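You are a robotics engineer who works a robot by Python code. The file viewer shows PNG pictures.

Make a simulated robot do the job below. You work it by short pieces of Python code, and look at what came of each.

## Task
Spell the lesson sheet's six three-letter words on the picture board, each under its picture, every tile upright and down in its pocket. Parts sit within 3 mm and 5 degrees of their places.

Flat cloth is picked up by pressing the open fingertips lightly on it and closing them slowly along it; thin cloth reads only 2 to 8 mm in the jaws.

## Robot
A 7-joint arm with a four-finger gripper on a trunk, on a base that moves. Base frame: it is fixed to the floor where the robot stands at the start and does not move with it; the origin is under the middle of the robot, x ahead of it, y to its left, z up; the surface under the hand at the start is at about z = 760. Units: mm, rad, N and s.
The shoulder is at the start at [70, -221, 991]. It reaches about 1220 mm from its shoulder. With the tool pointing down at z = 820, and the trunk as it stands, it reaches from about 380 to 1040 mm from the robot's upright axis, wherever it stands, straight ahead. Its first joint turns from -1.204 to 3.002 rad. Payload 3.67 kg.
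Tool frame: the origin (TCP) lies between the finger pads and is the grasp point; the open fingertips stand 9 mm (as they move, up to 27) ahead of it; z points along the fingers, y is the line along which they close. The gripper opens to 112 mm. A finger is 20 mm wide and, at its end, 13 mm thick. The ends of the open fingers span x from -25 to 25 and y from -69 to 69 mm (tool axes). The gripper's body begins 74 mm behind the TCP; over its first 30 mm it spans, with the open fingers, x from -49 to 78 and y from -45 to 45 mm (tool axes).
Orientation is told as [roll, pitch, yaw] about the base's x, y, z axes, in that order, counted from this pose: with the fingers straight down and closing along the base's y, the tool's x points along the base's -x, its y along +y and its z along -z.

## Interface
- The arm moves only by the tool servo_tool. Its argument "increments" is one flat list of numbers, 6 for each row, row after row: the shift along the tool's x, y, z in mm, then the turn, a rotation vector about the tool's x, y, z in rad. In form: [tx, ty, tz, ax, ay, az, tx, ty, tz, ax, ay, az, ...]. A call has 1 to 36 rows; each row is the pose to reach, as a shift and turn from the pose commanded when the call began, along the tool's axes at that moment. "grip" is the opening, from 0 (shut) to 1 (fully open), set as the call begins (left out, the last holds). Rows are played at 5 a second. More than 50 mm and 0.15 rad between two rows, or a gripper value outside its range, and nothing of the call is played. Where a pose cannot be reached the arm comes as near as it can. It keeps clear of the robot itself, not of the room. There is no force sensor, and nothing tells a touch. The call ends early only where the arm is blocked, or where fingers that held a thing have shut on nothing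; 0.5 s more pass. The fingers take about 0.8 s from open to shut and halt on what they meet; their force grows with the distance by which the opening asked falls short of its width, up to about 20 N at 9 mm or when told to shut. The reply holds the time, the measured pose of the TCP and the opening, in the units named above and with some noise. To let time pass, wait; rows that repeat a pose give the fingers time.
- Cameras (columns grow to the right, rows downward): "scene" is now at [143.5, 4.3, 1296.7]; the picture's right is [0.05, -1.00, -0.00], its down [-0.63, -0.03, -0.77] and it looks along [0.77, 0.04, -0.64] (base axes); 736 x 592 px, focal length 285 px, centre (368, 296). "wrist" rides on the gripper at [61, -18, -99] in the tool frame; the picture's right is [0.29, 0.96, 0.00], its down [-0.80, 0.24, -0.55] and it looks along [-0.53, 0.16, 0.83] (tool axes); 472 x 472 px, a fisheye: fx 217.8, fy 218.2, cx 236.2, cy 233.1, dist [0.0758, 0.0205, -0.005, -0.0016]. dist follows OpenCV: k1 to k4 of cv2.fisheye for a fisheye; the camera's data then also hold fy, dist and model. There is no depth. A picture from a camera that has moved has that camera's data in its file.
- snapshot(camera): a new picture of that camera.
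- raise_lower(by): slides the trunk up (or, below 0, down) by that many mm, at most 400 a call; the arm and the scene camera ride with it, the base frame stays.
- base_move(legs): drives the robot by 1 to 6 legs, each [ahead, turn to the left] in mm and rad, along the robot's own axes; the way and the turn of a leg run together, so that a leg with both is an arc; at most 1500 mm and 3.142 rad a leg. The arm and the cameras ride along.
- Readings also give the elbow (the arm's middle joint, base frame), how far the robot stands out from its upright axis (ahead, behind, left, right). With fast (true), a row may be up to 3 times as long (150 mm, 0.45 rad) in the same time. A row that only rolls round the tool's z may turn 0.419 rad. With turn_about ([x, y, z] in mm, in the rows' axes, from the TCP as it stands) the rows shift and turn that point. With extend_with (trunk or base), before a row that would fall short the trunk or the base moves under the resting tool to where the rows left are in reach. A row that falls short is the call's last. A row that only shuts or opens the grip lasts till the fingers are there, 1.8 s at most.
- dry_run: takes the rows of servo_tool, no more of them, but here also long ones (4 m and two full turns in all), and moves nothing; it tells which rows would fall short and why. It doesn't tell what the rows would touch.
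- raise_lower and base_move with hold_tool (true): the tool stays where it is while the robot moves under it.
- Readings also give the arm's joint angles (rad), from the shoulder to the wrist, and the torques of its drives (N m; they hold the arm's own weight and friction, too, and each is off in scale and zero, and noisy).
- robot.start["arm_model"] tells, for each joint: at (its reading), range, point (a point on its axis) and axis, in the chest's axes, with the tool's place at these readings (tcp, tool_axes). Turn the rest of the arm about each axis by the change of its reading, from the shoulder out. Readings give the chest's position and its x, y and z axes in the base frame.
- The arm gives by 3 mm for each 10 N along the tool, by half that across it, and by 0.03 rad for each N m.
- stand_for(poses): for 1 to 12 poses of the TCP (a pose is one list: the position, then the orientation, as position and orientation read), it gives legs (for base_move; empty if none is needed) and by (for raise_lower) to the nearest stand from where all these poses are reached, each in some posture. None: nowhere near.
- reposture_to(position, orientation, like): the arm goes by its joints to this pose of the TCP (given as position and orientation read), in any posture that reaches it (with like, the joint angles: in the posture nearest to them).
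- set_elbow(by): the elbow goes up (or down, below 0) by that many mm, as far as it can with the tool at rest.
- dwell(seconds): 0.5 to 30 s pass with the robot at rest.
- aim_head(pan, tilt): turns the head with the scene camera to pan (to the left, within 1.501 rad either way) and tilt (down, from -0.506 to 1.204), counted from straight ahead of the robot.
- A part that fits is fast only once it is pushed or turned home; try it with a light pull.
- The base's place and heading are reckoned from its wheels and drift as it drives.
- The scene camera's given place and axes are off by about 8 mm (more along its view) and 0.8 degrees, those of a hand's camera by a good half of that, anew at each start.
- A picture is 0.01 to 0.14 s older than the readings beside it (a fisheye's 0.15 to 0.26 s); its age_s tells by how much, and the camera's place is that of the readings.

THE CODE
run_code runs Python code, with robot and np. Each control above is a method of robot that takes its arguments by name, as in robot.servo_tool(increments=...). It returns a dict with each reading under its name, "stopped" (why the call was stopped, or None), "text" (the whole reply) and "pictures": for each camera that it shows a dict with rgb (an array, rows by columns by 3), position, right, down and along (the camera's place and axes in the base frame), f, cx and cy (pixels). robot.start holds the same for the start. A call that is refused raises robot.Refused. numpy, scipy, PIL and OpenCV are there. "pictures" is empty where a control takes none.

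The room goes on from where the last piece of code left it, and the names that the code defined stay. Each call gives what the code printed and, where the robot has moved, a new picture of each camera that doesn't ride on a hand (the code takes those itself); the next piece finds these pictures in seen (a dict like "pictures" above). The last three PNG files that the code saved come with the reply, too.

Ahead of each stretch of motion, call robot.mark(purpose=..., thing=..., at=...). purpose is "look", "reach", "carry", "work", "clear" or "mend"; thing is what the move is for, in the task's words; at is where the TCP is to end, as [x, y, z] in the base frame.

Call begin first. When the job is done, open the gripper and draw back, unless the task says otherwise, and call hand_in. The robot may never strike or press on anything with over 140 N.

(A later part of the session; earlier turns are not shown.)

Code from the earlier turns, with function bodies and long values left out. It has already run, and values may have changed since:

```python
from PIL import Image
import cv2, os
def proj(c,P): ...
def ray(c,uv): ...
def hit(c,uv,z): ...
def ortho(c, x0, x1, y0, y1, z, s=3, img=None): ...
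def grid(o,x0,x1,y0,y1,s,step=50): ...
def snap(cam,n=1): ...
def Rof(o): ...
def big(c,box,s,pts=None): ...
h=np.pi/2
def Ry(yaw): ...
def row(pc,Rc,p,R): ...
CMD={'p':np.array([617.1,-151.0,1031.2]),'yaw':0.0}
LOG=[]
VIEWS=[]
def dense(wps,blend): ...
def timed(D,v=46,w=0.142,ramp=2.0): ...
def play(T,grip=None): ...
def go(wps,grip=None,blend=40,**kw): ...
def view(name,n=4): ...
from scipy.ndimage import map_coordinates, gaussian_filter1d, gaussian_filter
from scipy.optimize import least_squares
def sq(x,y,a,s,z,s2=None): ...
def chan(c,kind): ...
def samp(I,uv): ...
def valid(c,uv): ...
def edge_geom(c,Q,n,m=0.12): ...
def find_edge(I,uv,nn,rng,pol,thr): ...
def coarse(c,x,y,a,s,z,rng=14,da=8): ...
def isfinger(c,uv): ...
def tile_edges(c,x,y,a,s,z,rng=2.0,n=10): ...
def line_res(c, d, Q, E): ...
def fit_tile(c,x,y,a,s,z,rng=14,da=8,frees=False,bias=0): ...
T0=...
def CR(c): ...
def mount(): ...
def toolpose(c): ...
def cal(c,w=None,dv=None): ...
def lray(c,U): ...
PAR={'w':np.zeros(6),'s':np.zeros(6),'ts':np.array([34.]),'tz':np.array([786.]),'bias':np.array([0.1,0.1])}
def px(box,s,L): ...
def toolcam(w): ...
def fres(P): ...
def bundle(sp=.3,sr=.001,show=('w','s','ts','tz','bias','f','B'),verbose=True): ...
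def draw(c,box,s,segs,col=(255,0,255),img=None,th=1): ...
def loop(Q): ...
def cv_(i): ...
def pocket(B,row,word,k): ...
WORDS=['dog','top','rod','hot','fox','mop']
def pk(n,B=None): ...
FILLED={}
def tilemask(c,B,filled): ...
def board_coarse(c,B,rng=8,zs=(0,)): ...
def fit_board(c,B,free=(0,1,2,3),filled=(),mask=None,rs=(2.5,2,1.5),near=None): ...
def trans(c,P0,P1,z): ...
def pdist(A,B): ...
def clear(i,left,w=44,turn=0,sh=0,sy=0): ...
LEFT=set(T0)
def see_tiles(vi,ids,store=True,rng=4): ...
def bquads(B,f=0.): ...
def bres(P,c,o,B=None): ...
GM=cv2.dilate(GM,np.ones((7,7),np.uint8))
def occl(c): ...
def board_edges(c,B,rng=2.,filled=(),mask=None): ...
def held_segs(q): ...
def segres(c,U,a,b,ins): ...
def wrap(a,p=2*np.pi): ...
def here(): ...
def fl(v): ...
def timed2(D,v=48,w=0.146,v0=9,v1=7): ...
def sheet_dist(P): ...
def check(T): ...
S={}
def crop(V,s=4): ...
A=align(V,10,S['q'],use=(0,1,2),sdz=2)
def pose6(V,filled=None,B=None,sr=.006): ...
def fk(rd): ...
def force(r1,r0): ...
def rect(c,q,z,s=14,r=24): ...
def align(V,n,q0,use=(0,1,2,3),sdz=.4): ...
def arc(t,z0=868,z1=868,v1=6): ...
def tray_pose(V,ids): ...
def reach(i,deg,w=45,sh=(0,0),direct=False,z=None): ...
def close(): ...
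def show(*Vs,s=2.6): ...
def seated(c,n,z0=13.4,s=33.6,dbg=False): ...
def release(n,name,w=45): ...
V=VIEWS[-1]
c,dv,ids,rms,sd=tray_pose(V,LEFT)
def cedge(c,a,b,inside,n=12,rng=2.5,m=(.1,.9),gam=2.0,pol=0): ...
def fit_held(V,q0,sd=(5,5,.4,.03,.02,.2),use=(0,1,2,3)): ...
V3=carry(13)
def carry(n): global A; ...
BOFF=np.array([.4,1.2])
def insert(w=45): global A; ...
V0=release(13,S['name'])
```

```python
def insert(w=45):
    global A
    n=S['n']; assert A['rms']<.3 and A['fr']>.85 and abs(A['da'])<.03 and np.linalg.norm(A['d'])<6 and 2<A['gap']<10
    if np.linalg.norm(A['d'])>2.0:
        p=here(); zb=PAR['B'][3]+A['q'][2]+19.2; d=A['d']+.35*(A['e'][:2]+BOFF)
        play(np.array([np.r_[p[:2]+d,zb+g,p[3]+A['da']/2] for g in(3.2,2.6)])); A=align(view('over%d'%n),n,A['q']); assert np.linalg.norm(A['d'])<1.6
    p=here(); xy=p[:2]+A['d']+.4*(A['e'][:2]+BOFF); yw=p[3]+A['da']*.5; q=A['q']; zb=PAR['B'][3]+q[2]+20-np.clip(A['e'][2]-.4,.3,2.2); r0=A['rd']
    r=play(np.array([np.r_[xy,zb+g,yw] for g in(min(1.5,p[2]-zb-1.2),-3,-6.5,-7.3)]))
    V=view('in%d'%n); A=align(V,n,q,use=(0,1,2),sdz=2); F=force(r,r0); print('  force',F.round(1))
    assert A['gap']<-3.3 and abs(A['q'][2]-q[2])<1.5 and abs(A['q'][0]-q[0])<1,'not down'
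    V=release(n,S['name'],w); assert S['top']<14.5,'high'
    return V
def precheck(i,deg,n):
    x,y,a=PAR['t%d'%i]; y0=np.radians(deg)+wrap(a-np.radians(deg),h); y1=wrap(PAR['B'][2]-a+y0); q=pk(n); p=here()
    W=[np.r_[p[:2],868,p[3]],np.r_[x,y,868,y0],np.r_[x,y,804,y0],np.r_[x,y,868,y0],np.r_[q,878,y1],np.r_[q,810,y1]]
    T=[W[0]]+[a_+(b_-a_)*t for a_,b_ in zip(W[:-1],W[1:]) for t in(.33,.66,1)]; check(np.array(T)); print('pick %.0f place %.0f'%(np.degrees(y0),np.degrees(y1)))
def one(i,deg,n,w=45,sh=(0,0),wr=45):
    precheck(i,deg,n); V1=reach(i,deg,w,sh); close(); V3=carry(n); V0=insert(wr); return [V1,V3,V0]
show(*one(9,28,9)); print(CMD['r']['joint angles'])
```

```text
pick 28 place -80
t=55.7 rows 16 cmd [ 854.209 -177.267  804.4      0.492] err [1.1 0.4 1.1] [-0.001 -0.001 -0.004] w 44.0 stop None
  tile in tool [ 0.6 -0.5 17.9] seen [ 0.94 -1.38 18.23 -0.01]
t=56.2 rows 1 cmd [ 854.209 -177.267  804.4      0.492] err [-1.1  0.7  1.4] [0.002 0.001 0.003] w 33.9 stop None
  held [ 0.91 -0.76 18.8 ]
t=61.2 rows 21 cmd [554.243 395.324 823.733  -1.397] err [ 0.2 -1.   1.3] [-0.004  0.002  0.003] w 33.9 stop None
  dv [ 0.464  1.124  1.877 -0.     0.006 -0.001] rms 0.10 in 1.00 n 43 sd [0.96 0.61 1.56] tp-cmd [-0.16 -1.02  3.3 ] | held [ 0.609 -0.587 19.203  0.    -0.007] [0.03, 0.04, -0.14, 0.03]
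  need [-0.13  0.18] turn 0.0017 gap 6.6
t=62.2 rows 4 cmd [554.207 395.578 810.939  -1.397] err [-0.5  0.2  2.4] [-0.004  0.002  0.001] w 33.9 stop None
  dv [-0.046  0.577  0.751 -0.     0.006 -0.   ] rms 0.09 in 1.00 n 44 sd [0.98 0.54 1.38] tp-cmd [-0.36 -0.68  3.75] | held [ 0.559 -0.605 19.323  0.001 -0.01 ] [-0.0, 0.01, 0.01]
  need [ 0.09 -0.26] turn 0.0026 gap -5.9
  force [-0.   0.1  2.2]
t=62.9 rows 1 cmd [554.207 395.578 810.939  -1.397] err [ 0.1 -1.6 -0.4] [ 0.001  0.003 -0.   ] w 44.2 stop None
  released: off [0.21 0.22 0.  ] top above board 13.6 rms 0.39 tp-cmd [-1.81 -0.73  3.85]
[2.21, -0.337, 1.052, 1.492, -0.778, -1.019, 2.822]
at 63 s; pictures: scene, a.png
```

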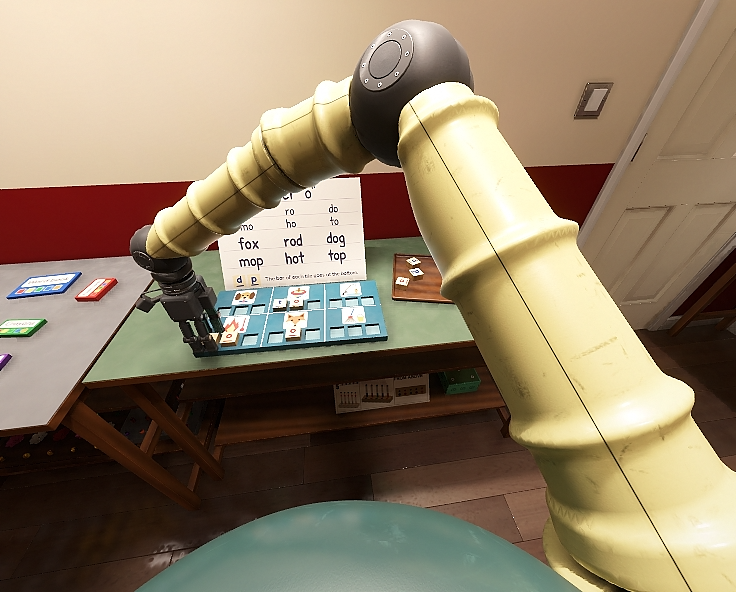

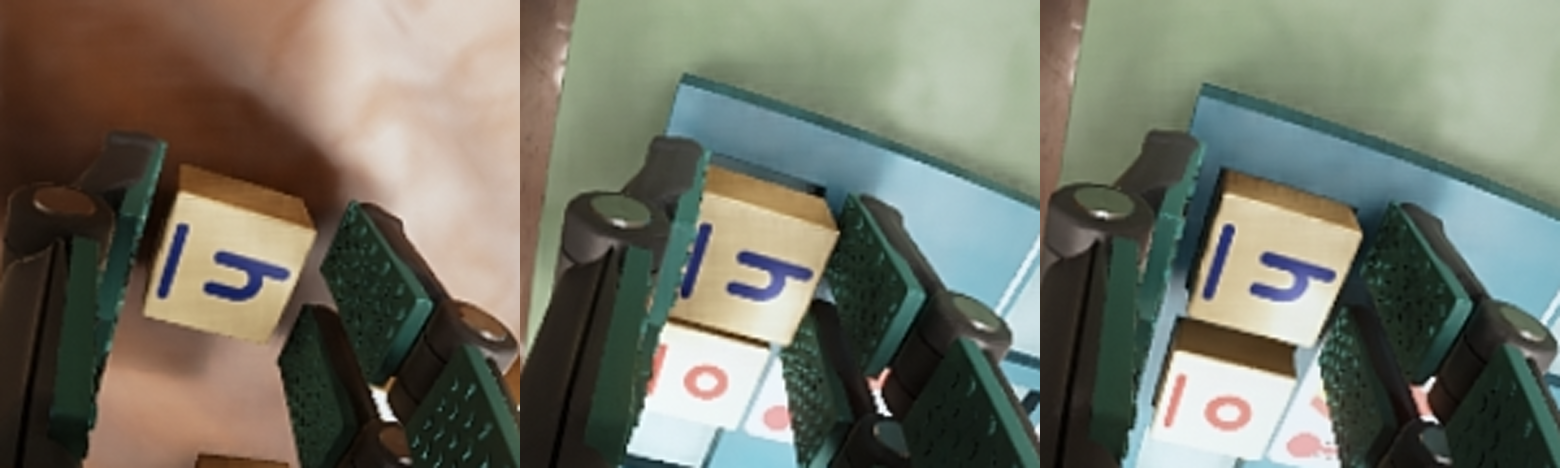

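```python
B=PAR['B']; BU=np.array([np.cos(B[2]),np.sin(B[2]),0]); BL=np.array([-BU[1],BU[0],0]); BO=np.r_[B[:2],B[3]]
def bp(u,l): return BO+np.multiply.outer(u,BU)+np.multiply.outer(l,BL)
LINES=[['l',74.,'w',0],['l',-74.,'w',0],['u',86.,'w',0],['l',226.,'e',1],['l',-226.,'e',-1],['u',-27.,'e',-1],['u',199.,'e',1]]
def line_obs(c,rng,filled):
    M=occl(c)+tilemask(c,PAR['B'],filled); I=chan(c,'r'); Bc=chan(c,'b'); out=[]
    for ax,v,kind,sg in LINES:
        t=np.arange(-20,194,5.) if ax=='l' else np.arange(-218,219,5.); f=(lambda d:bp(t,v+d+0*t)) if ax=='l' else (lambda d:bp(v+d+0*t,t))
        P=f(0); uv=proj(c,P); tg=np.gradient(uv,axis=0); tg/=np.linalg.norm(tg,axis=1,keepdims=True); nn=np.stack([tg[:,1],-tg[:,0]],1); w=((proj(c,f(1))-uv)*nn).sum(1); nn*=np.sign(w)[:,None]; w=np.abs(w)
        if kind=='w':
            p1,k1,_=find_edge(I,uv-nn*1.3*w[:,None],nn,rng,1,10); p2,k2,_=find_edge(I,uv+nn*1.3*w[:,None],nn,rng,-1,10); p=(p1+p2)/2; ok=k1&k2
        else: p,ok,_=find_edge(Bc,uv,nn*sg,rng,-1,12)
        ok&=valid(c,p)&(samp(M,p)<.1)&(w>.7)&(np.linalg.norm(P-c['position'],axis=1)<240); out.append(p[ok])
    return out
good=[(V,f) for V,f in [(VIEWS[4],set()),(VIEWS[5],set())]+[(V,{3,4,10,13}) for V in VIEWS if V['name'] in('over13','in13','over4','over10')]]
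CC=[(pose6(V,f)[0],f) for V,f in good]
for rr in(7,3,2):
    acc=[[] for _ in LINES]
    for c,f in CC:
        for j,U in enumerate(line_obs(c,rr,f)):
            if len(U)>3: acc[j].append(np.median((hit(c,U,BO[2])-BO)@(BL if LINES[j][0]=='l' else BU)))
    for j,a in enumerate(acc):
        if a: LINES[j][1]=float(np.median(a))
for L,a in zip(LINES,acc): print(L,np.round(a,2))
V=[V for V in VIEWS if V['name']=='over9'][0]; c=pose6(V)[0]
Image.fromarray(np.hstack([big(c,(100,0,472,400),2,np.concatenate(line_obs(c,3,set(FILLED)))),big(CC[-1][0],(40,0,440,400),2,np.concatenate(line_obs(CC[-1][0],2,CC[-1][1])))])).save('a.png')
print([(np.median((hit(c,U,BO[2])-BO)@(BL if L[0]=='l' else BU)).round(2),len(U)) for L,U in zip(LINES,line_obs(c,5,set(FILLED)))])
```

```text
['l', 74.08083543888765, 'w', 0] [74.12 74.07 74.09 74.02]
['l', -73.99198679369377, 'w', 0] [-74.12 -73.99 -74.   -73.98]
['u', 85.9162727230574, 'w', 0] [85.95 85.95 85.8  85.96 85.83 85.92 85.9 ]
['l', 226.0, 'e', 1] []
['l', -226.0, 'e', -1] []
['u', -27.500734793427473, 'e', -1] [-26.57 -26.53 -27.62 -26.67 -27.55 -27.51 -27.5 ]
['u', 196.79261855836057, 'e', 1] [196.76 196.83 196.79]
[(np.float64(nan), 0), (np.float64(nan), 0), (np.float64(86.19), 5), (np.float64(225.24), 38), (np.float64(nan), 0), (np.float64(-27.17), 1), (np.float64(nan), 0)]
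at 63 s; pictures: a.png
```

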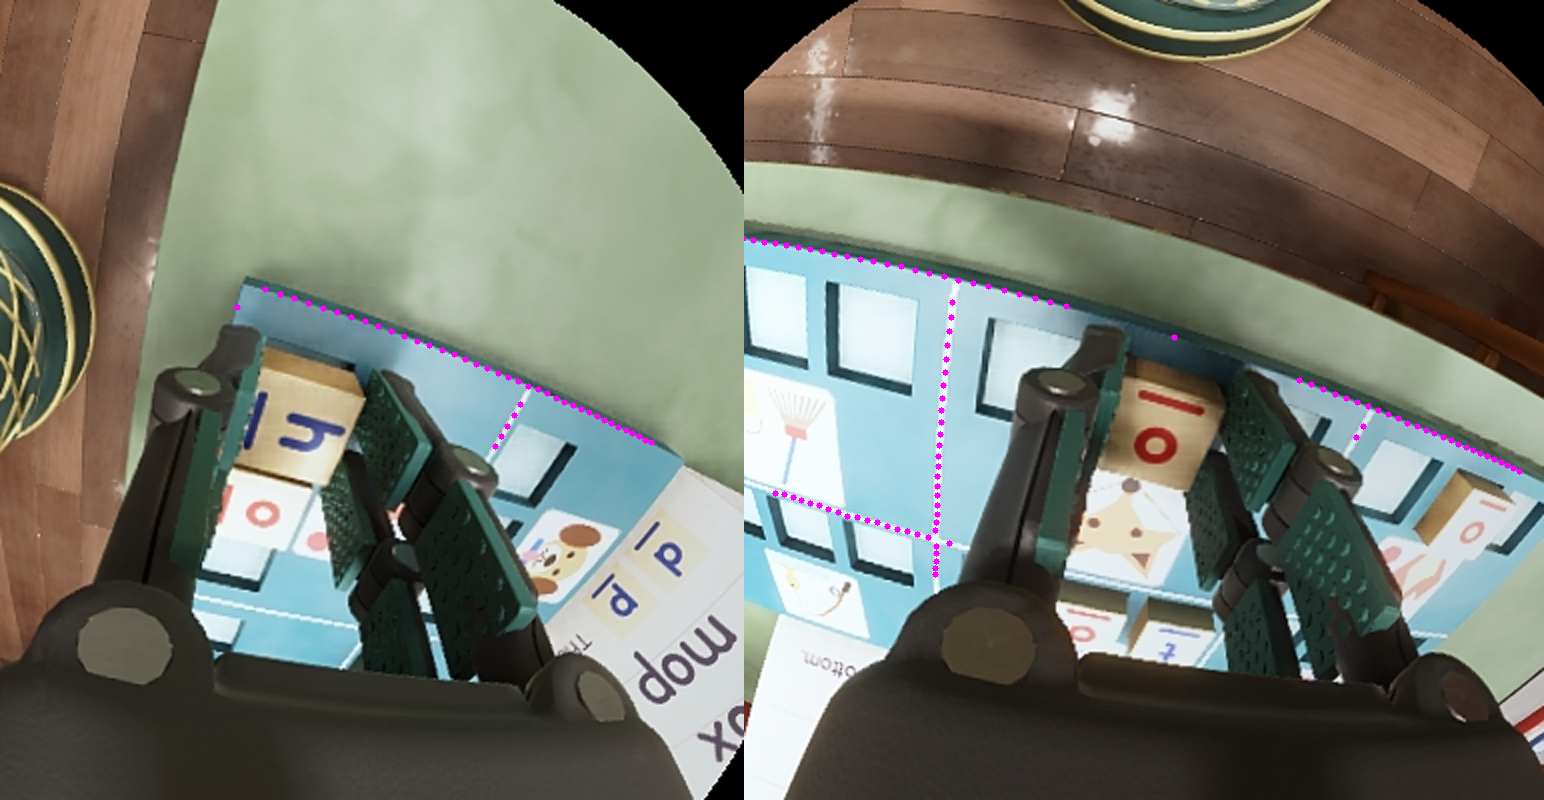

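```python
LINES[3][1]=225.3; LINES[4][1]=-225.3; LINES[5][1]=-27.5; LINES[6][1]=197.7
cv2.fillPoly(GM,[np.round(np.array([(660,735),(765,765),(790,890),(810,980),(635,965)])/3).astype(np.int32)],0)
def lres(c,LD):
    r=[]
    for (ax,v,kind,sg),d in zip(LINES,LD):
        if kind=='e' and sg*((c['position']-BO)@(BL if ax=='l' else BU)-v)<0: v=v-.9*sg
        a,b=(bp(0.,v),bp(100.,v)) if ax=='l' else (bp(v,0.),bp(v,100.)); n=np.cross(a-c['position'],b-c['position']); n/=np.linalg.norm(n)
        r.append(d@np.stack([c['right'],c['down'],c['along']])@n*c['f']*(1 if kind=='w' else .35))
    return np.concatenate(r)
def pose6(V,filled=None,B=None,sr=.003):
    B=PAR['B'] if B is None else B; filled=set(FILLED) if filled is None else filled; m=np.array([0,0,.8,0,.002,0]); dv=m.copy()
    for rr in(4,3,2,1.5):
        c=cal(V,dv=dv); o=board_edges(c,B,rr,filled); LD=[lray(V,U) for U in line_obs(c,rr,filled)]
        def f(x):
            c=cal(V,dv=x); return np.r_[bres(PAR,c,o,B),lres(c,LD),(x-m)[2:5]/[2,sr,sr]*.3]
        s=least_squares(f,dv,loss='soft_l1',f_scale=.3,x_scale=[1,1,1,.005,.005,.005]); dv=s.x
    res=s.fun[:-3]; k=np.abs(res)<.8
    return cal(V,dv=dv),dv,o,np.sqrt(np.mean(res[k]**2)),k.mean(),np.sqrt(np.diag(np.linalg.inv(s.jac.T@s.jac)))*.35
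c,dv,o,rms,fr,sd=pose6(VIEWS[-1]); print(dv,rms,fr,sd,seated(c,9)[:2],seated(c,10)[:2])
show(*one(5,-10,11))
```

```text
[-0.1848  0.8755  2.2027 -0.0015 -0.0005 -0.0042] 0.11594558546259466 1.0 [0.3049 0.2353 0.749  0.0035 0.0033 0.0017] (array([ 0.9031,  0.1784,  0.0029, 12.7806]), np.float64(0.500383864723423)) (array([ 0.3736, -0.0398, -0.0009, 13.9145]), np.float64(0.21383282958089725))
pick -11 place 100
t=67.7 rows 21 cmd [ 766.195 -290.022  804.4     -0.184] err [ 1.3 -0.1  0.4] [ 0.003 -0.001 -0.001] w 44.2 stop None
  tile in tool [ 0.5 -0.2 19.4] seen [ 1.23 -0.91 18.66 -0.  ]
t=68.5 rows 1 cmd [ 766.195 -290.022  804.4     -0.184] err [ 1.1 -0.2  0.4] [ 0.003 -0.001 -0.001] w 34.5 stop None
  held [ 0.51 -0.45 18.72]
t=73.1 rows 21 cmd [567.974 309.871 823.652   1.744] err [ 0.8  0.6 -0.1] [ 0.    -0.003  0.004] w 34.5 stop None
  dv [-0.06  -0.864  0.311  0.    -0.001 -0.001] rms 0.15 in 1.00 n 201 sd [0.08 0.07 0.14] tp-cmd [-1.06 -0.7   2.46] | held [-0.15  -0.791 18.719  0.001  0.001] [0.1, 0.74, -0.42, 0.3]
  need [ 0.43 -1.26] turn -0.0024 gap 6.2
t=74.1 rows 4 cmd [568.138 308.814 810.599   1.743] err [ 0.7 -0.   3.1] [ 0.    -0.003  0.005] w 33.9 stop None
  dv [-0.249 -0.31   0.616  0.001  0.001  0.   ] rms 0.14 in 1.00 n 199 sd [0.06 0.06 0.12] tp-cmd [-0.58 -1.09  3.  ] | held [-0.22  -0.699 19.529  0.002  0.014] [-0.05, -0.11, 0.14]
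  need [-0.13  0.37] turn -0.0015 gap -7.2
  force [-0.2 -0.5  3.1]
t=74.7 rows 1 cmd [568.138 308.814 810.599   1.743] err [1.  0.8 0.3] [ 0.    -0.003  0.005] w 44.5 stop None
  released: off [-0.73  0.22 -0.  ] top above board 11.8 rms 0.39 tp-cmd [-0.38 -1.11  1.73]
at 75 s; pictures: scene, a.png
```

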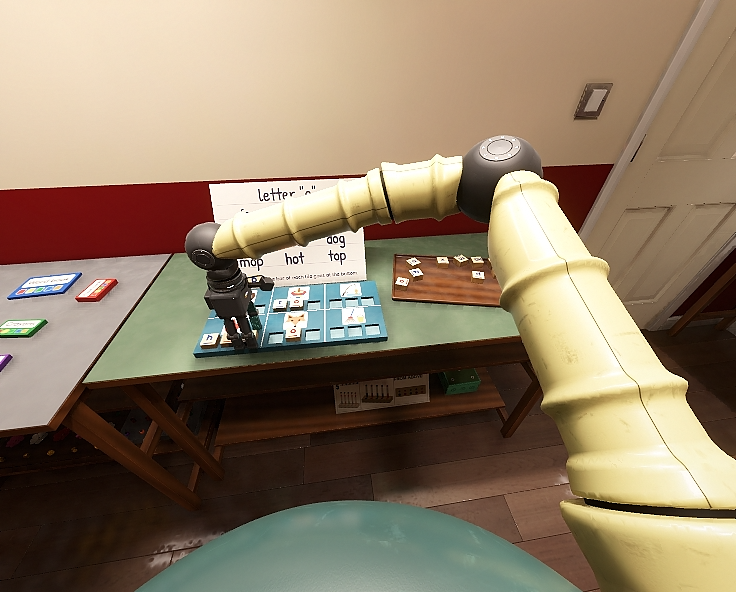

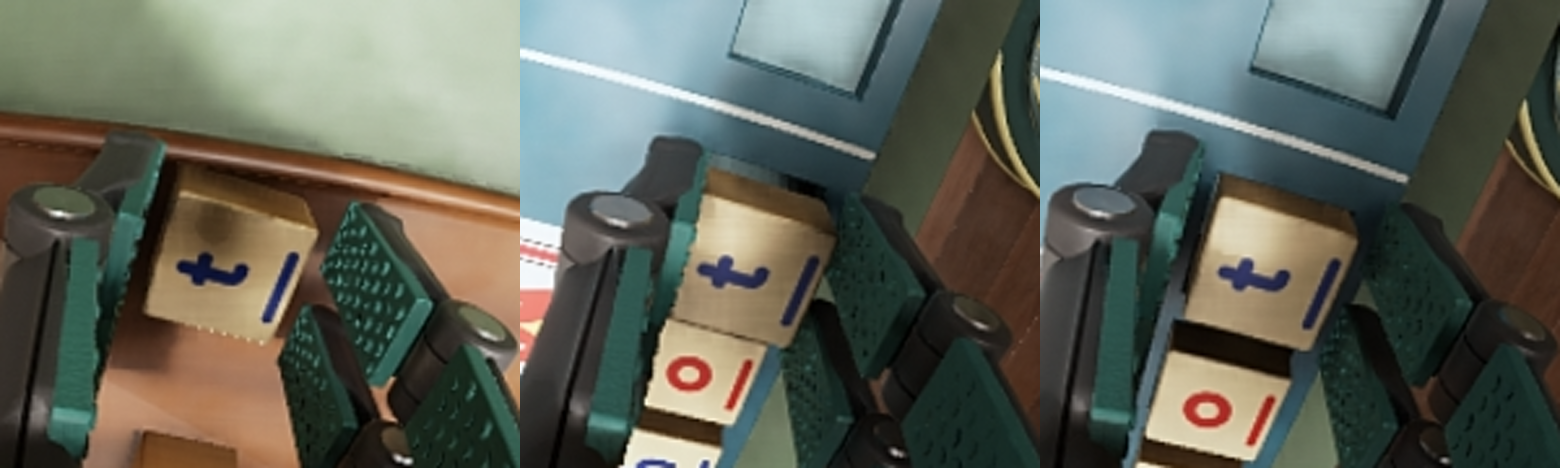

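```python
print([l[1]['elbow'] for l in LOG[-12:]])
assert min(l[1]['elbow'][2] for l in LOG[-6:])>1050
Vs=one(14,92,14); show(*Vs); print(CMD['r']['elbow'],CMD['r']['joint angles'])
V=[V for V in VIEWS if V['name']=='closed5'][0]; V2=[V for V in VIEWS if V['name']=='closed9'][0]
Image.fromarray(np.hstack([grid(ortho(cal(v),740,980,-480,-280,787.4,3.6),740,980,-480,-280,3.6) for v in(V,V2)])).save('b.png')
```

```text
[[508.0, -205.1, 1273.2], [507.8, -205.3, 1271.5], [491.9, -464.7, 1168.5], [493.3, -465.1, 1171.7], [466.7, -26.2, 1266.3], [465.9, -18.1, 1261.3], [465.9, -18.5, 1263.7], [406.0, -577.2, 1168.0], [406.0, -577.2, 1168.0], [554.4, -155.1, 1167.3], [559.4, -155.8, 1160.9], [557.3, -156.6, 1159.4]]
pick 92 place 100
t=78.9 rows 19 cmd [ 934.635 -197.135  804.4      1.608] err [ 2.7 -0.7  0.8] [-0.001  0.     0.003] w 44.5 stop None
  tile in tool [ 0.6  0.4 17.5] seen [-0.34  0.19 19.    0.  ]
t=79.9 rows 1 cmd [ 934.635 -197.135  804.4      1.608] err [ 1.9 -1.   0. ] [-0.001 -0.001  0.003] w 34.3 stop None
  held [-0.12 -0.3  18.97]
t=84.1 rows 18 cmd [593.754 163.489 823.907   1.744] err [ 0.3 -1.4  1.1] [0.004 0.001 0.005] w 34.3 stop None
  dv [-0.176 -1.068  0.513 -0.001  0.     0.   ] rms 0.15 in 1.00 n 287 sd [0.06 0.05 0.09] tp-cmd [-0.65 -1.47  2.3 ] | held [ 0.387 -0.441 18.781 -0.     0.006] [0.05, 0.03, 0.01, 0.08]
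  need [0.14 0.9 ] turn -0.0053 gap 6.2
t=85.3 rows 4 cmd [593.793 164.28  810.813   1.741] err [0.3 1.3 0.5] [ 0.003  0.001 -0.   ] w 34.3 stop None
  dv [ 0.622 -0.885  1.196  0.001  0.    -0.001] rms 0.17 in 0.99 n 278 sd [0.05 0.04 0.08] tp-cmd [-0.28 -1.26  2.37] | held [ 0.377 -0.425 18.725 -0.     0.007] [0.05, 0.02, 0.02]
  need [-0.23 -0.08] turn 0.0043 gap -6.8
  force [ 0.5 -0.9 -0.1]
t=85.8 rows 1 cmd [593.793 164.28  810.813   1.741] err [0.4 1.2 0.3] [ 0.003  0.001 -0.   ] w 44.6 stop None
  released: off [-0.24  0.79 -0.  ] top above board 11.9 rms 0.43 tp-cmd [-0.21 -0.64  1.7 ]
[556.2, -296.5, 1170.7] [1.944, 0.208, 1.265, 1.869, -1.269, -1.264, -0.183]
at 86 s; pictures: scene, a.png, b.png
```

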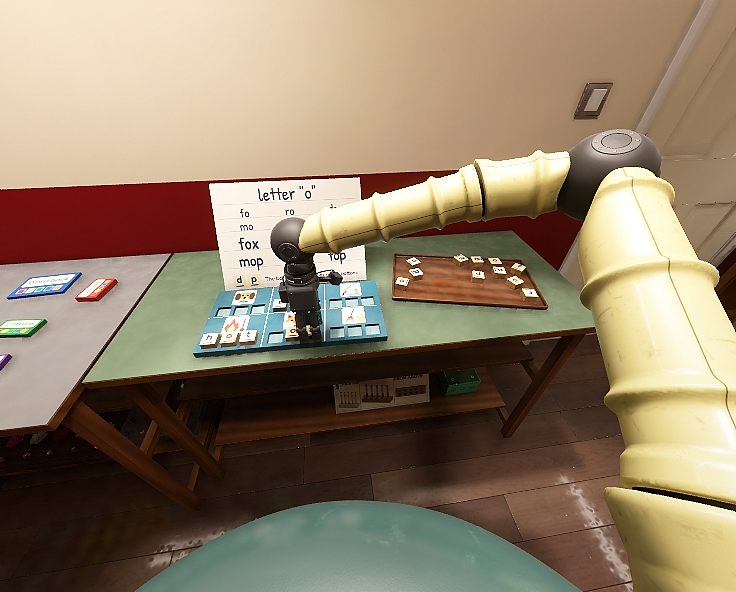

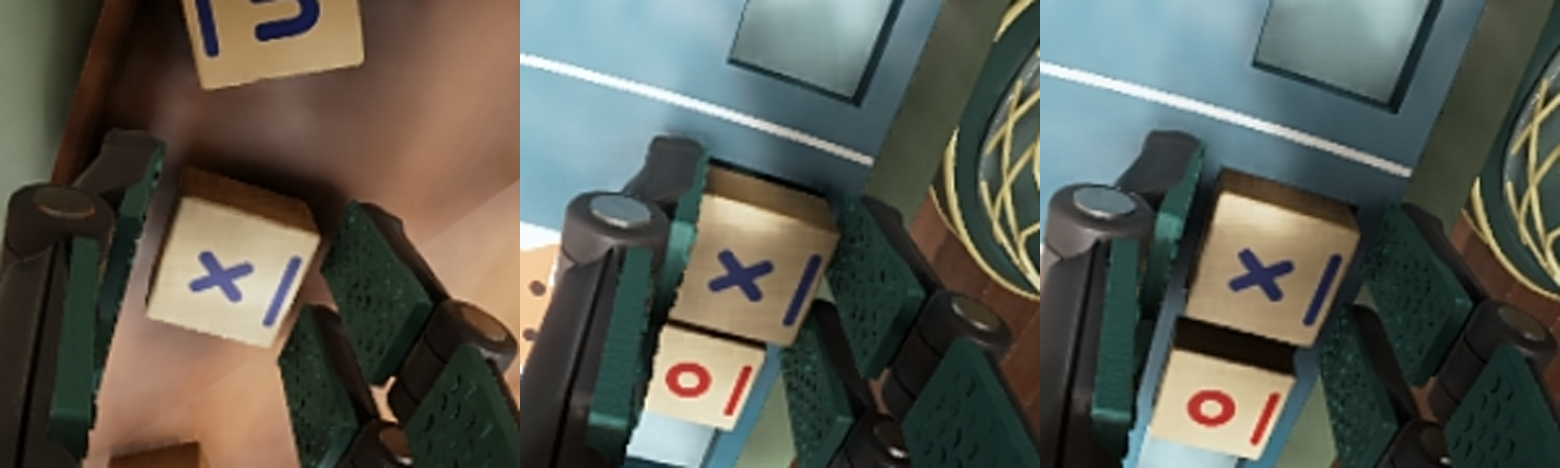

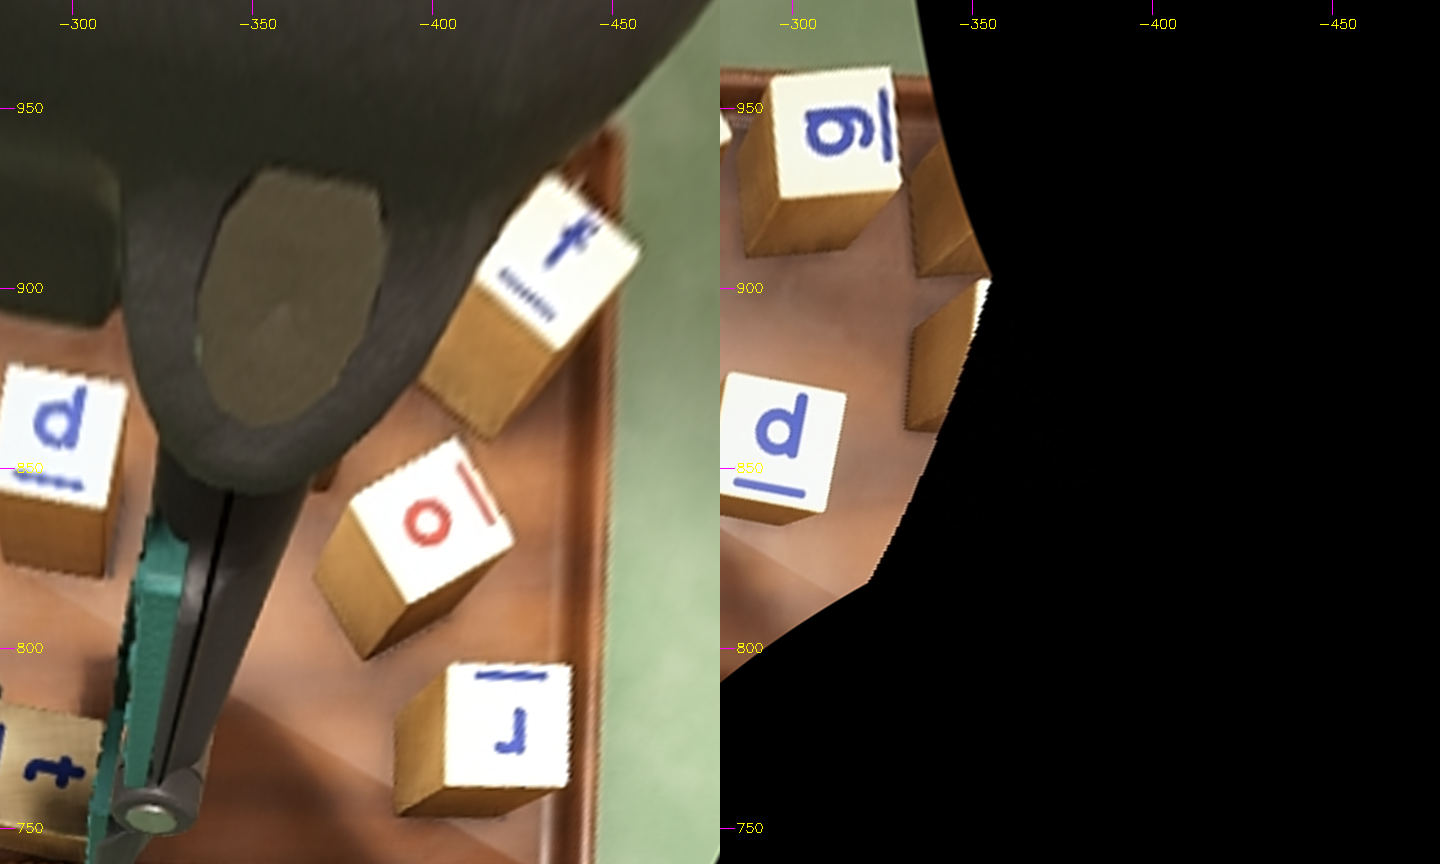

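```python
T0[18]=('f',)+T0[18][1:]; T0[12]=('p',)+T0[12][1:]; PAR['t18'][:2]+=[.3,-.7]
a1=one(18,50,12); show(*a1); os.replace('a.png','b.png')
V=[V for V in VIEWS if V['name']=='closed18'][0]
Image.fromarray(grid(ortho(cal(V),740,980,-480,-240,787.4,3),740,980,-480,-240,3)).save('c.png')
print([l[1]['elbow'] for l in LOG[-5:]])
show(*one(13,35,0)); print(CMD['r']['elbow'],CMD['r']['joint angles'])
```

```text
pick 50 place 100
t=90.2 rows 20 cmd [ 907.096 -432.077  804.4      0.866] err [1.4 0.6 0.9] [-0.001 -0.002  0.004] w 44.6 stop None
  tile in tool [-0.1 -0.8 18.9] seen [ 2.36 -0.43 18.95  0.  ]
t=91.0 rows 1 cmd [ 907.096 -432.077  804.4      0.866] err [1.5 1.2 0.7] [-0.001 -0.002  0.004] w 34.1 stop None
  held [ 2.49 -0.58 17.96]
t=95.8 rows 23 cmd [577.854 252.661 822.898   1.744] err [ 0.8 -0.7 -0.2] [-0.001 -0.003 -0.001] w 34.1 stop None
  dv [ 0.907 -1.318  1.751  0.     0.002  0.001] rms 0.18 in 1.00 n 210 sd [0.07 0.08 0.12] tp-cmd [-0.61 -1.18  3.39] | held [ 2.294 -0.552 18.297 -0.     0.   ] [-0.03, 0.0, -0.13, 0.04]
  need [ 0.3  -0.32] turn -0.0010 gap 6.8
t=96.8 rows 4 cmd [578.075 252.346 810.033   1.744] err [1.4 0.6 2.8] [-0.003 -0.003 -0.001] w 34.1 stop None
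  dv [-0.228 -0.436  0.884 -0.     0.003  0.001] rms 0.16 in 0.99 n 196 sd [0.06 0.07 0.12] tp-cmd [-0.55 -0.78  2.8 ] | held [ 2.126 -0.535 18.439 -0.     0.001] [-0.01, -0.06, 0.02]
  need [ 0.07 -0.48] turn -0.0012 gap -6.8
  force [-0.5 -0.3  3.6]
t=97.4 rows 1 cmd [578.075 252.346 810.033   1.744] err [0.4 0.4 0.5] [-0.003 -0.001 -0.001] w 44.1 stop None
  released: off [-0.68  0.82  0.  ] top above board 12.1 rms 0.49 tp-cmd [-0.47 -0.78  1.38]
[[449.8, -562.3, 1097.8], [451.2, -561.9, 1097.5], [556.4, -211.4, 1172.8], [561.0, -210.2, 1168.8], [558.7, -210.7, 1170.5]]
pick 35 place 100
t=101.2 rows 17 cmd [ 920.891 -100.873  804.4      0.609] err [ 1.2  0.8 -0.6] [0.004 0.001 0.005] w 44.1 stop None
  tile in tool [ 2.9 -1.5 16.8] seen [ 2.2  -2.11 18.03 -0.  ]
t=101.8 rows 1 cmd [ 920.891 -100.873  804.4      0.609] err [ 0.7  1.6 -1. ] [0.004 0.001 0.005] w 33.8 stop None
  held [ 0.87 -0.59 17.61]
t=106.5 rows 21 cmd [659.083 415.482 822.549   1.744] err [ 1.  -0.4  1.3] [-0.003  0.    -0.001] w 33.8 stop None
  dv [ 0.166 -1.94   0.352  0.     0.002 -0.001] rms 0.14 in 1.00 n 119 sd [0.11 0.12 0.15] tp-cmd [-1.3  -0.74  2.48] | held [ 0.721 -0.507 17.847 -0.001  0.004] [-0.02, -0.01, -0.03, 0.08]
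  need [ 0.97 -0.63] turn 0.0007 gap 5.9
t=107.4 rows 4 cmd [659.693 415.036 809.7     1.744] err [-0.7 -0.1  1.3] [-0.004  0.    -0.001] w 33.8 stop None
  dv [-0.227 -0.261  0.971 -0.     0.003 -0.001] rms 0.13 in 1.00 n 113 sd [0.09 0.09 0.13] tp-cmd [-0.76 -1.39  2.37] | held [ 0.619 -0.505 17.932 -0.001  0.003] [0.04, -0.03, 0.05]
  need [-0.14  0.41] turn 0.0012 gap -7.1
  force [0.8 0.2 2.7]
t=108.1 rows 1 cmd [659.693 415.036 809.7     1.744] err [-0.7  1.6  0.5] [-0.003  0.    -0.001] w 44.2 stop None
  released: off [-0.83 -0.02  0.  ] top above board 11.9 rms 0.43 tp-cmd [-1.15 -0.4   0.71]
[541.3, -44.7, 1117.2] [1.85, -0.279, 1.304, 1.194, -1.189, -1.363, -0.347]
at 108 s; pictures: scene, b.png, c.png, a.png
```

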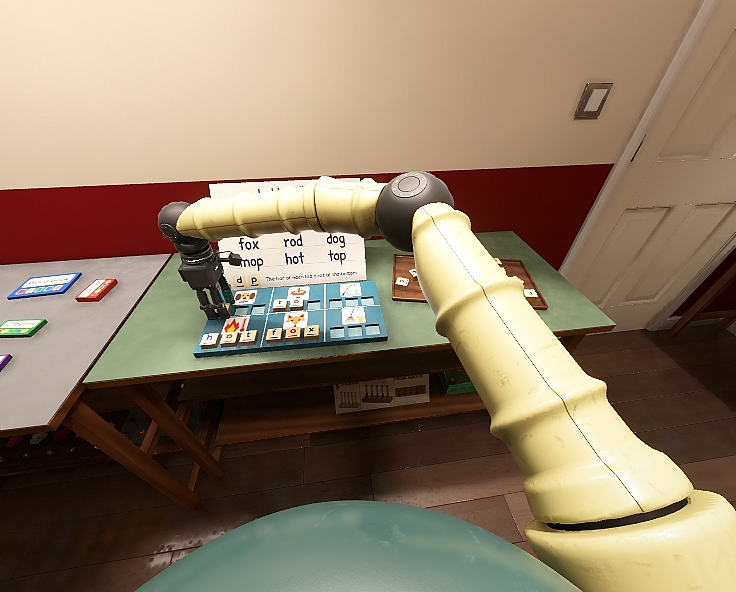

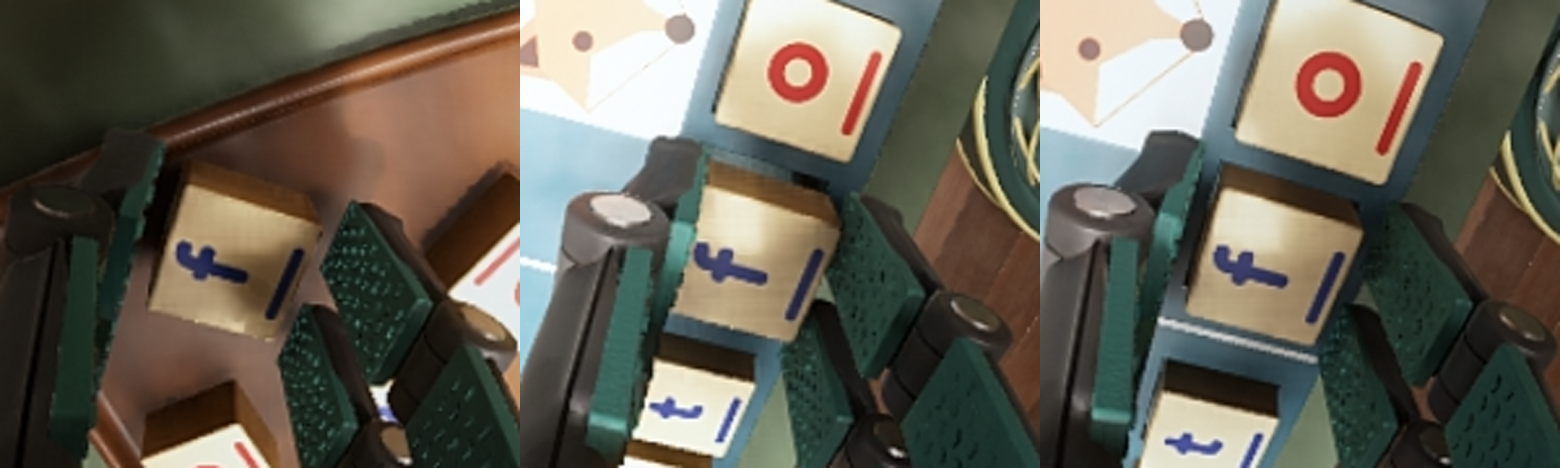

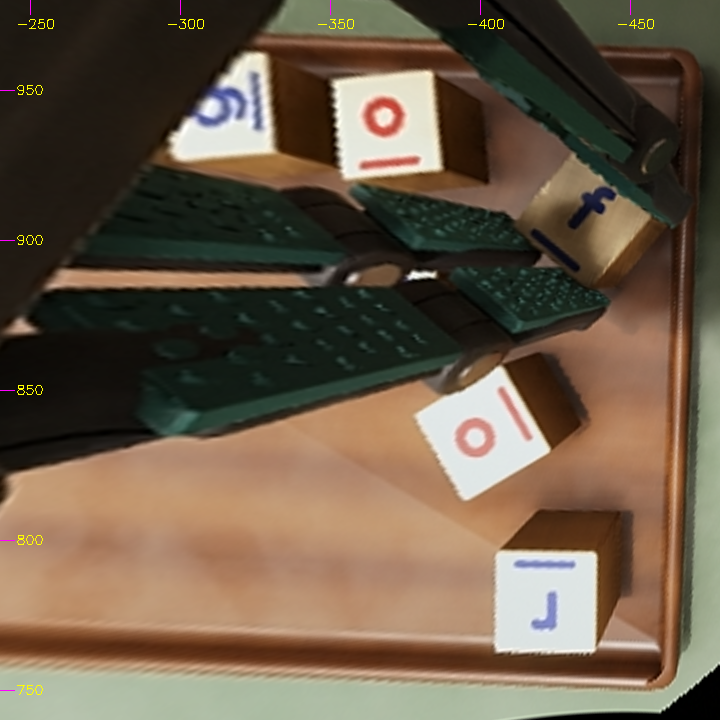

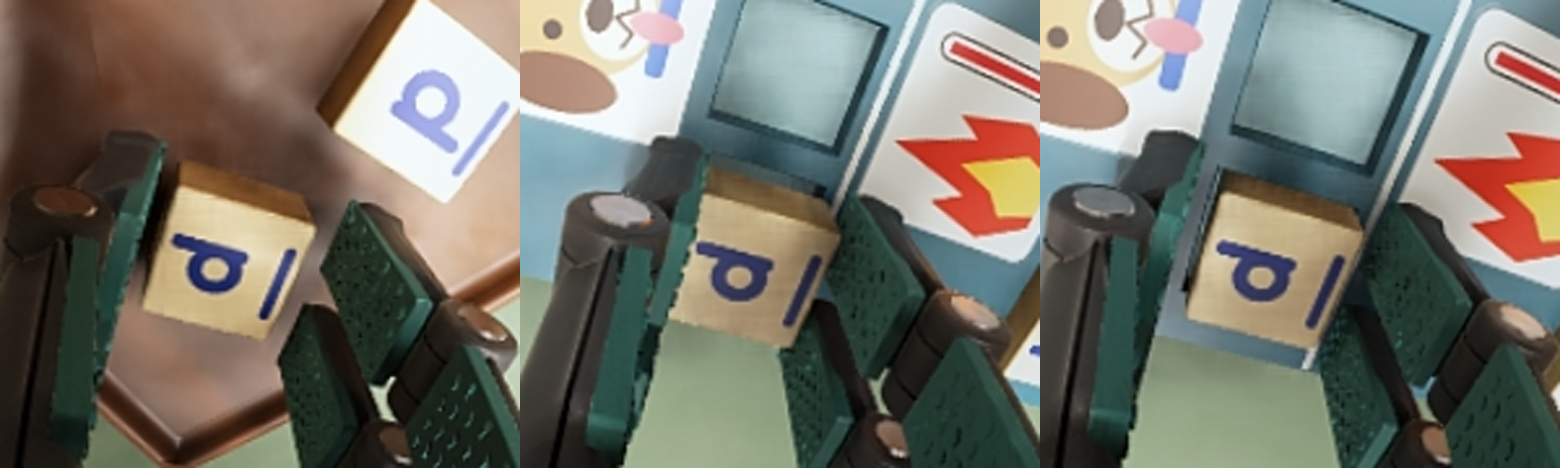

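```python
BOFF=np.array([.6,1.1]); POFF=np.array([.2,.7])
print(clear(16,LEFT,45,h),clear(8,LEFT,45,h)); assert not clear(16,LEFT,45,h) and not clear(8,LEFT,45,h)
show(*one(16,96,2,wr=43)); os.replace('a.png','b.png')
show(*one(8,-67,17)); print(CMD['r']['elbow'],CMD['r']['joint angles'])
```

```text
{} {}
pick 96 place 10
t=113.1 rows 23 cmd [ 944.358 -310.498  804.4      1.671] err [ 0.4 -1.1  0.3] [-0.002 -0.004 -0.001] w 44.2 stop None
  tile in tool [-1.2 -0.5 17.6] seen [-1.05 -0.06 19.48  0.01]
t=113.7 rows 1 cmd [ 944.358 -310.498  804.4      1.671] err [-0.4 -2.1 -0.7] [-0.002 -0.004 -0.001] w 34.0 stop None
  held [-1.21 -0.24 19.2 ]
t=118.7 rows 22 cmd [673.94  328.01  824.134   0.173] err [-0.8 -0.4  2.6] [ 0.004  0.004 -0.   ] w 34.0 stop None
  dv [ 0.357 -0.327  0.982  0.     0.002 -0.002] rms 0.16 in 1.00 n 161 sd [0.07 0.06 0.09] tp-cmd [-1.19 -0.16  2.63] | held [-0.681 -0.55  19.12  -0.002 -0.014] [0.01, 0.15, -0.07, 0.03]
  need [ 1.   -0.66] turn -0.0020 gap 6.4
t=119.9 rows 4 cmd [674.702 327.725 810.856   0.172] err [-0.1  0.7  1.1] [0.004 0.004 0.001] w 34.0 stop None
  dv [ 0.023 -1.156  1.672 -0.002  0.001  0.001] rms 0.16 in 1.00 n 144 sd [0.05 0.05 0.08] tp-cmd [-0.93 -0.49  2.44] | held [-0.739 -0.568 19.003 -0.003 -0.019] [-0.01, 0.05, 0.04]
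  need [-0.25 -0.04] turn -0.0029 gap -6.9
  force [ 0.6  0.5 -0.7]
t=120.4 rows 1 cmd [674.702 327.725 810.856   0.172] err [-0.   0.7  0.9] [0.004 0.004 0.001] w 42.5 stop None
  released: off [0.12 0.55 0.  ] top above board 12.4 rms 0.62 tp-cmd [-0.44 -0.41  1.71]
pick -67 place 10
t=124.0 rows 16 cmd [ 860.387 -105.927  804.4     -1.164] err [ 1.7  0.2 -0.1] [-0.004  0.005  0.002] w 45.3 stop None
  tile in tool [ 1.1 -0.7 17.7] seen [ 1.54 -0.33 19.38  0.  ]
t=124.5 rows 1 cmd [ 860.387 -105.927  804.4     -1.164] err [ 0.9 -0.8 -0.1] [-0.003  0.005  0.002] w 33.8 stop None
  held [ 0.62 -0.55 18.84]
t=128.2 rows 16 cmd [620.257  18.428 823.78    0.173] err [ 1.3  0.7 -0.5] [ 0.001  0.001 -0.001] w 33.8 stop None
  dv [-0.962  1.339  2.3   -0.001 -0.002  0.   ] rms 0.16 in 0.99 n 110 sd [0.21 0.16 0.26] tp-cmd [-0.88  0.08  1.66] | held [ 0.314 -0.444 18.893 -0.001  0.011] [-0.18, 0.01, -0.05, 0.01]
  need [ 0.22 -1.33] turn -0.0005 gap 5.3
t=129.2 rows 4 cmd [620.371  17.569 811.568   0.173] err [-0.3  0.   1. ] [ 0.003  0.001 -0.   ] w 33.8 stop None
  dv [-0.752  1.187  0.051 -0.001 -0.001 -0.002] rms 0.14 in 0.99 n 107 sd [0.19 0.14 0.21] tp-cmd [-0.48 -0.86  2.25] | held [ 0.354 -0.461 18.809 -0.001  0.009] [0.18, 0.05, -0.03]
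  need [-0.32  0.41] turn 0.0009 gap -6.2
  force [0.5 1.3 1.5]
t=129.8 rows 1 cmd [620.371  17.569 811.568   0.173] err [-0.1 -0.3  0.5] [ 0.003  0.001 -0.001] w 44.4 stop None
  released: off [ 2.39 -0.6   0.01] top above board 12.6 rms 0.92 tp-cmd [ 1.24 -2.15  2.3 ]
[495.3, -404.0, 1230.8] [2.128, 0.415, 1.021, 2.002, -1.19, -1.114, 1.18]
at 130 s; pictures: scene, b.png, a.png
```

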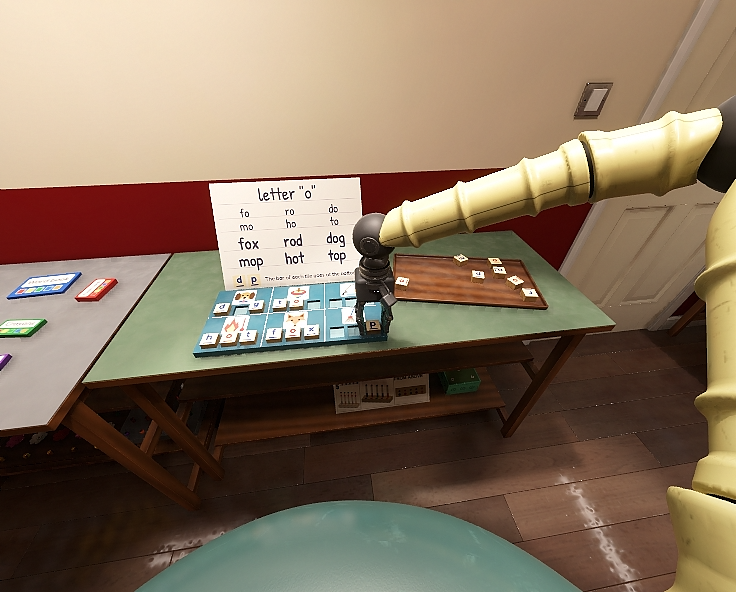

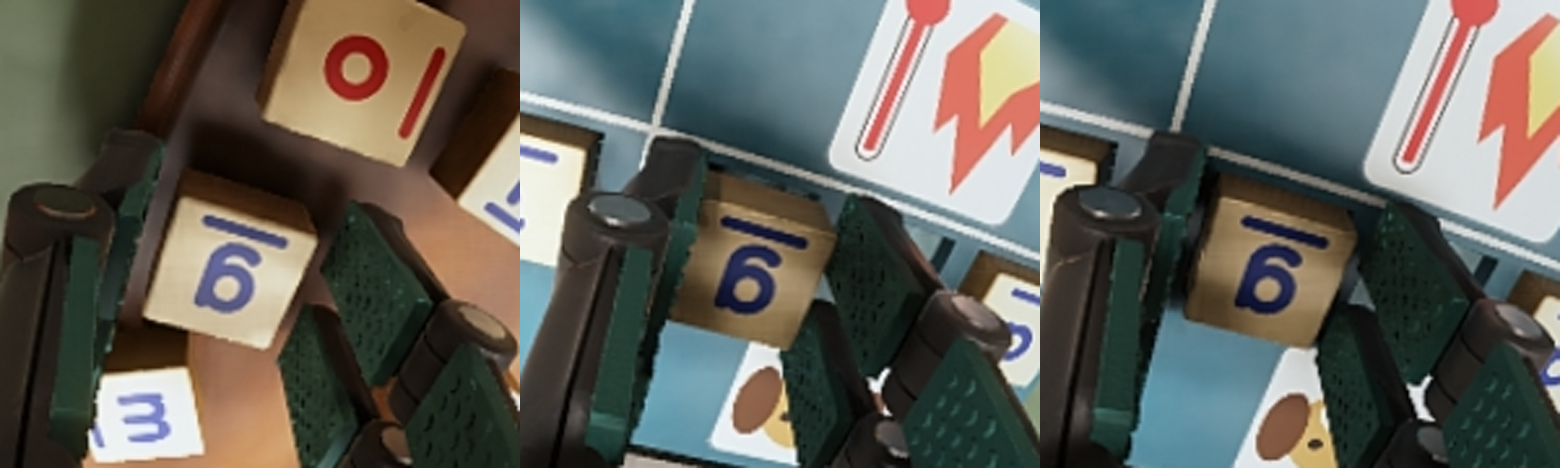

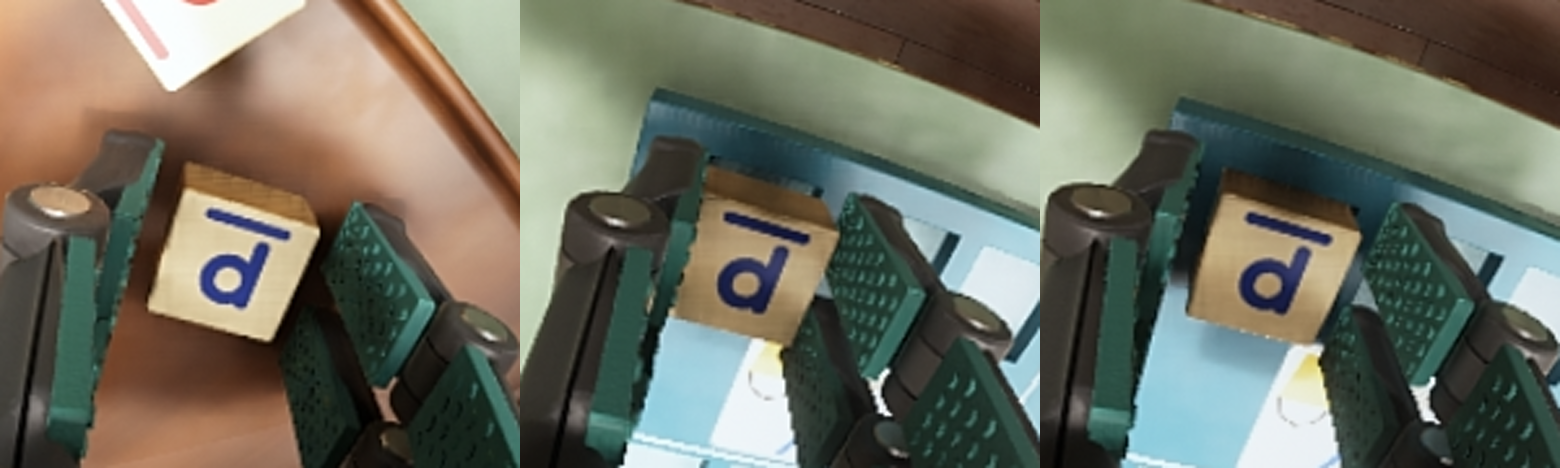

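```python
def audit(V,ns=None):
    c,dv,o,rms,fr,sd=pose6(V); M=occl(V)
    for n in (sorted(FILLED) if ns is None else ns):
        Q=sq(*pk(n),PAR['B'][2],33.6,PAR['B'][3]+12.5); uv=proj(c,np.vstack([Q,Q.mean(0)]))
        if ns is None and (not valid(c,uv).all() or samp(M,uv).max()>.1 or np.linalg.norm(Q.mean(0)-c['position'])>230): continue
        q,e,_=seated(c,n,12.5); print('  audit',V['name'],n,FILLED.get(n),'off',q[:2].round(1),'deg %.1f top %.1f rms %.2f'%(np.degrees(q[2]),q[3],e))
a1=one(1,-15,16); show(*a1); os.replace('a.png','b.png'); audit(VIEWS[-2],[17]); audit(VIEWS[-2])
show(*one(15,-59,15)); audit(VIEWS[-2]); print(CMD['r']['elbow'],CMD['r']['joint angles'])
```

```text
pick -15 place -80
t=132.3 rows 10 cmd [810.861 -62.329 804.4    -0.261] err [-1.8  0.   1.2] [-0.004 -0.002  0.002] w 44.4 stop None
  tile in tool [-1.9 -0.1 18.3] seen [-1.3   0.79 17.62  0.01]
t=132.8 rows 1 cmd [810.861 -62.329 804.4    -0.261] err [-1.5 -0.8  0.5] [-0.004 -0.002  0.002] w 34.1 stop None
  held [-1.59 -0.59 18.27]
t=136.1 rows 15 cmd [612.473  62.77  823.211  -1.397] err [ 1.   0.7 -0.4] [-0.002  0.002  0.002] w 34.1 stop None
  dv [ 0.964 -0.728  1.507 -0.    -0.001 -0.   ] rms 0.14 in 1.00 n 153 sd [0.09 0.09 0.21] tp-cmd [ 0.03 -0.64  2.47] | held [-1.92  -0.657 18.935  0.    -0.004] [0.0, 0.07, -0.15, 0.02]
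  need [-0.55 -0.05] turn -0.0011 gap 5.5
t=137.0 rows 4 cmd [612.176  62.902 810.804  -1.398] err [0.1 0.8 0.6] [-0.002  0.004  0.003] w 34.1 stop None
  dv [ 0.283  0.697  1.126 -0.    -0.001 -0.   ] rms 0.15 in 1.00 n 166 sd [0.08 0.07 0.19] tp-cmd [-0.05 -1.29  2.88] | held [-2.053 -0.667 19.11   0.001 -0.006] [0.0, 0.01, 0.02]
  need [-0.15  0.57] turn -0.0003 gap -6.7
  force [-0.7  0.8  3.3]
t=137.6 rows 1 cmd [612.176  62.902 810.804  -1.398] err [-0.1  0.3  0.1] [-0.002  0.004  0.003] w 44.3 stop None
  released: off [ 0.71 -0.72 -0.  ] top above board 11.7 rms 0.51 tp-cmd [-0.82 -1.78  2.03]
  audit in16 17 tile p of "mop" off [ 0.3 -0.1] deg -0.3 top 13.7 rms 0.32
pick -59 place 100
t=141.3 rows 16 cmd [ 948.916 -259.273  804.4     -1.034] err [ 0.8 -0.7  0. ] [-0.003 -0.004  0.001] w 44.3 stop None
  tile in tool [ 1.9 -0.3 17.7] seen [ 1.35  0.19 17.43  0.  ]
t=141.8 rows 1 cmd [ 948.916 -259.273  804.4     -1.034] err [ 1.8 -0.9  0.8] [-0.003 -0.002  0.001] w 34.1 stop None
  held [ 1.14 -0.61 18.34]
t=147.2 rows 26 cmd [603.781 105.44  823.28    1.744] err [1.3 0.1 1.4] [-0.001  0.002 -0.   ] w 34.1 stop None
  dv [ 0.451 -0.41   1.723 -0.001  0.     0.002] rms 0.17 in 1.00 n 252 sd [0.07 0.08 0.17] tp-cmd [-0.48 -0.81  3.92] | held [ 0.896 -0.493 18.674  0.001 -0.   ] [0.03, 0.02, -0.01, 0.0]
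  need [ 0.08 -0.39] turn 0.0008 gap 7.3
t=148.3 rows 4 cmd [603.91  105.164 810.41    1.744] err [0.8 0.2 1.6] [-0.001  0.004 -0.   ] w 34.1 stop None
  dv [-0.7   -0.522  0.346 -0.001 -0.001  0.001] rms 0.17 in 1.00 n 229 sd [0.06 0.08 0.15] tp-cmd [-0.91 -0.86  3.12] | held [ 0.808 -0.472 18.725  0.002  0.003] [0.02, 0.01, 0.01]
  need [ 0.33 -0.08] turn 0.0012 gap -6.4
  force [0.3 0.5 1.9]
t=148.9 rows 1 cmd [603.91  105.164 810.41    1.744] err [0.2 0.7 0.9] [-0.001  0.    -0.   ] w 44.0 stop None
  released: off [-0.92  0.45 -0.01] top above board 12.3 rms 0.49 tp-cmd [-0.78 -1.17  2.36]
  audit in15 4 tile o of "top" off [-0.2 -0. ] deg -0.0 top 13.0 rms 0.25
  audit in15 17 tile p of "mop" off [ 0.7 -0.6] deg -0.0 top 13.1 rms 0.34
[541.4, -346.6, 1175.4] [1.97, 0.312, 1.225, 1.936, -1.278, -1.246, -0.236]
at 149 s; pictures: scene, b.png, a.png
```

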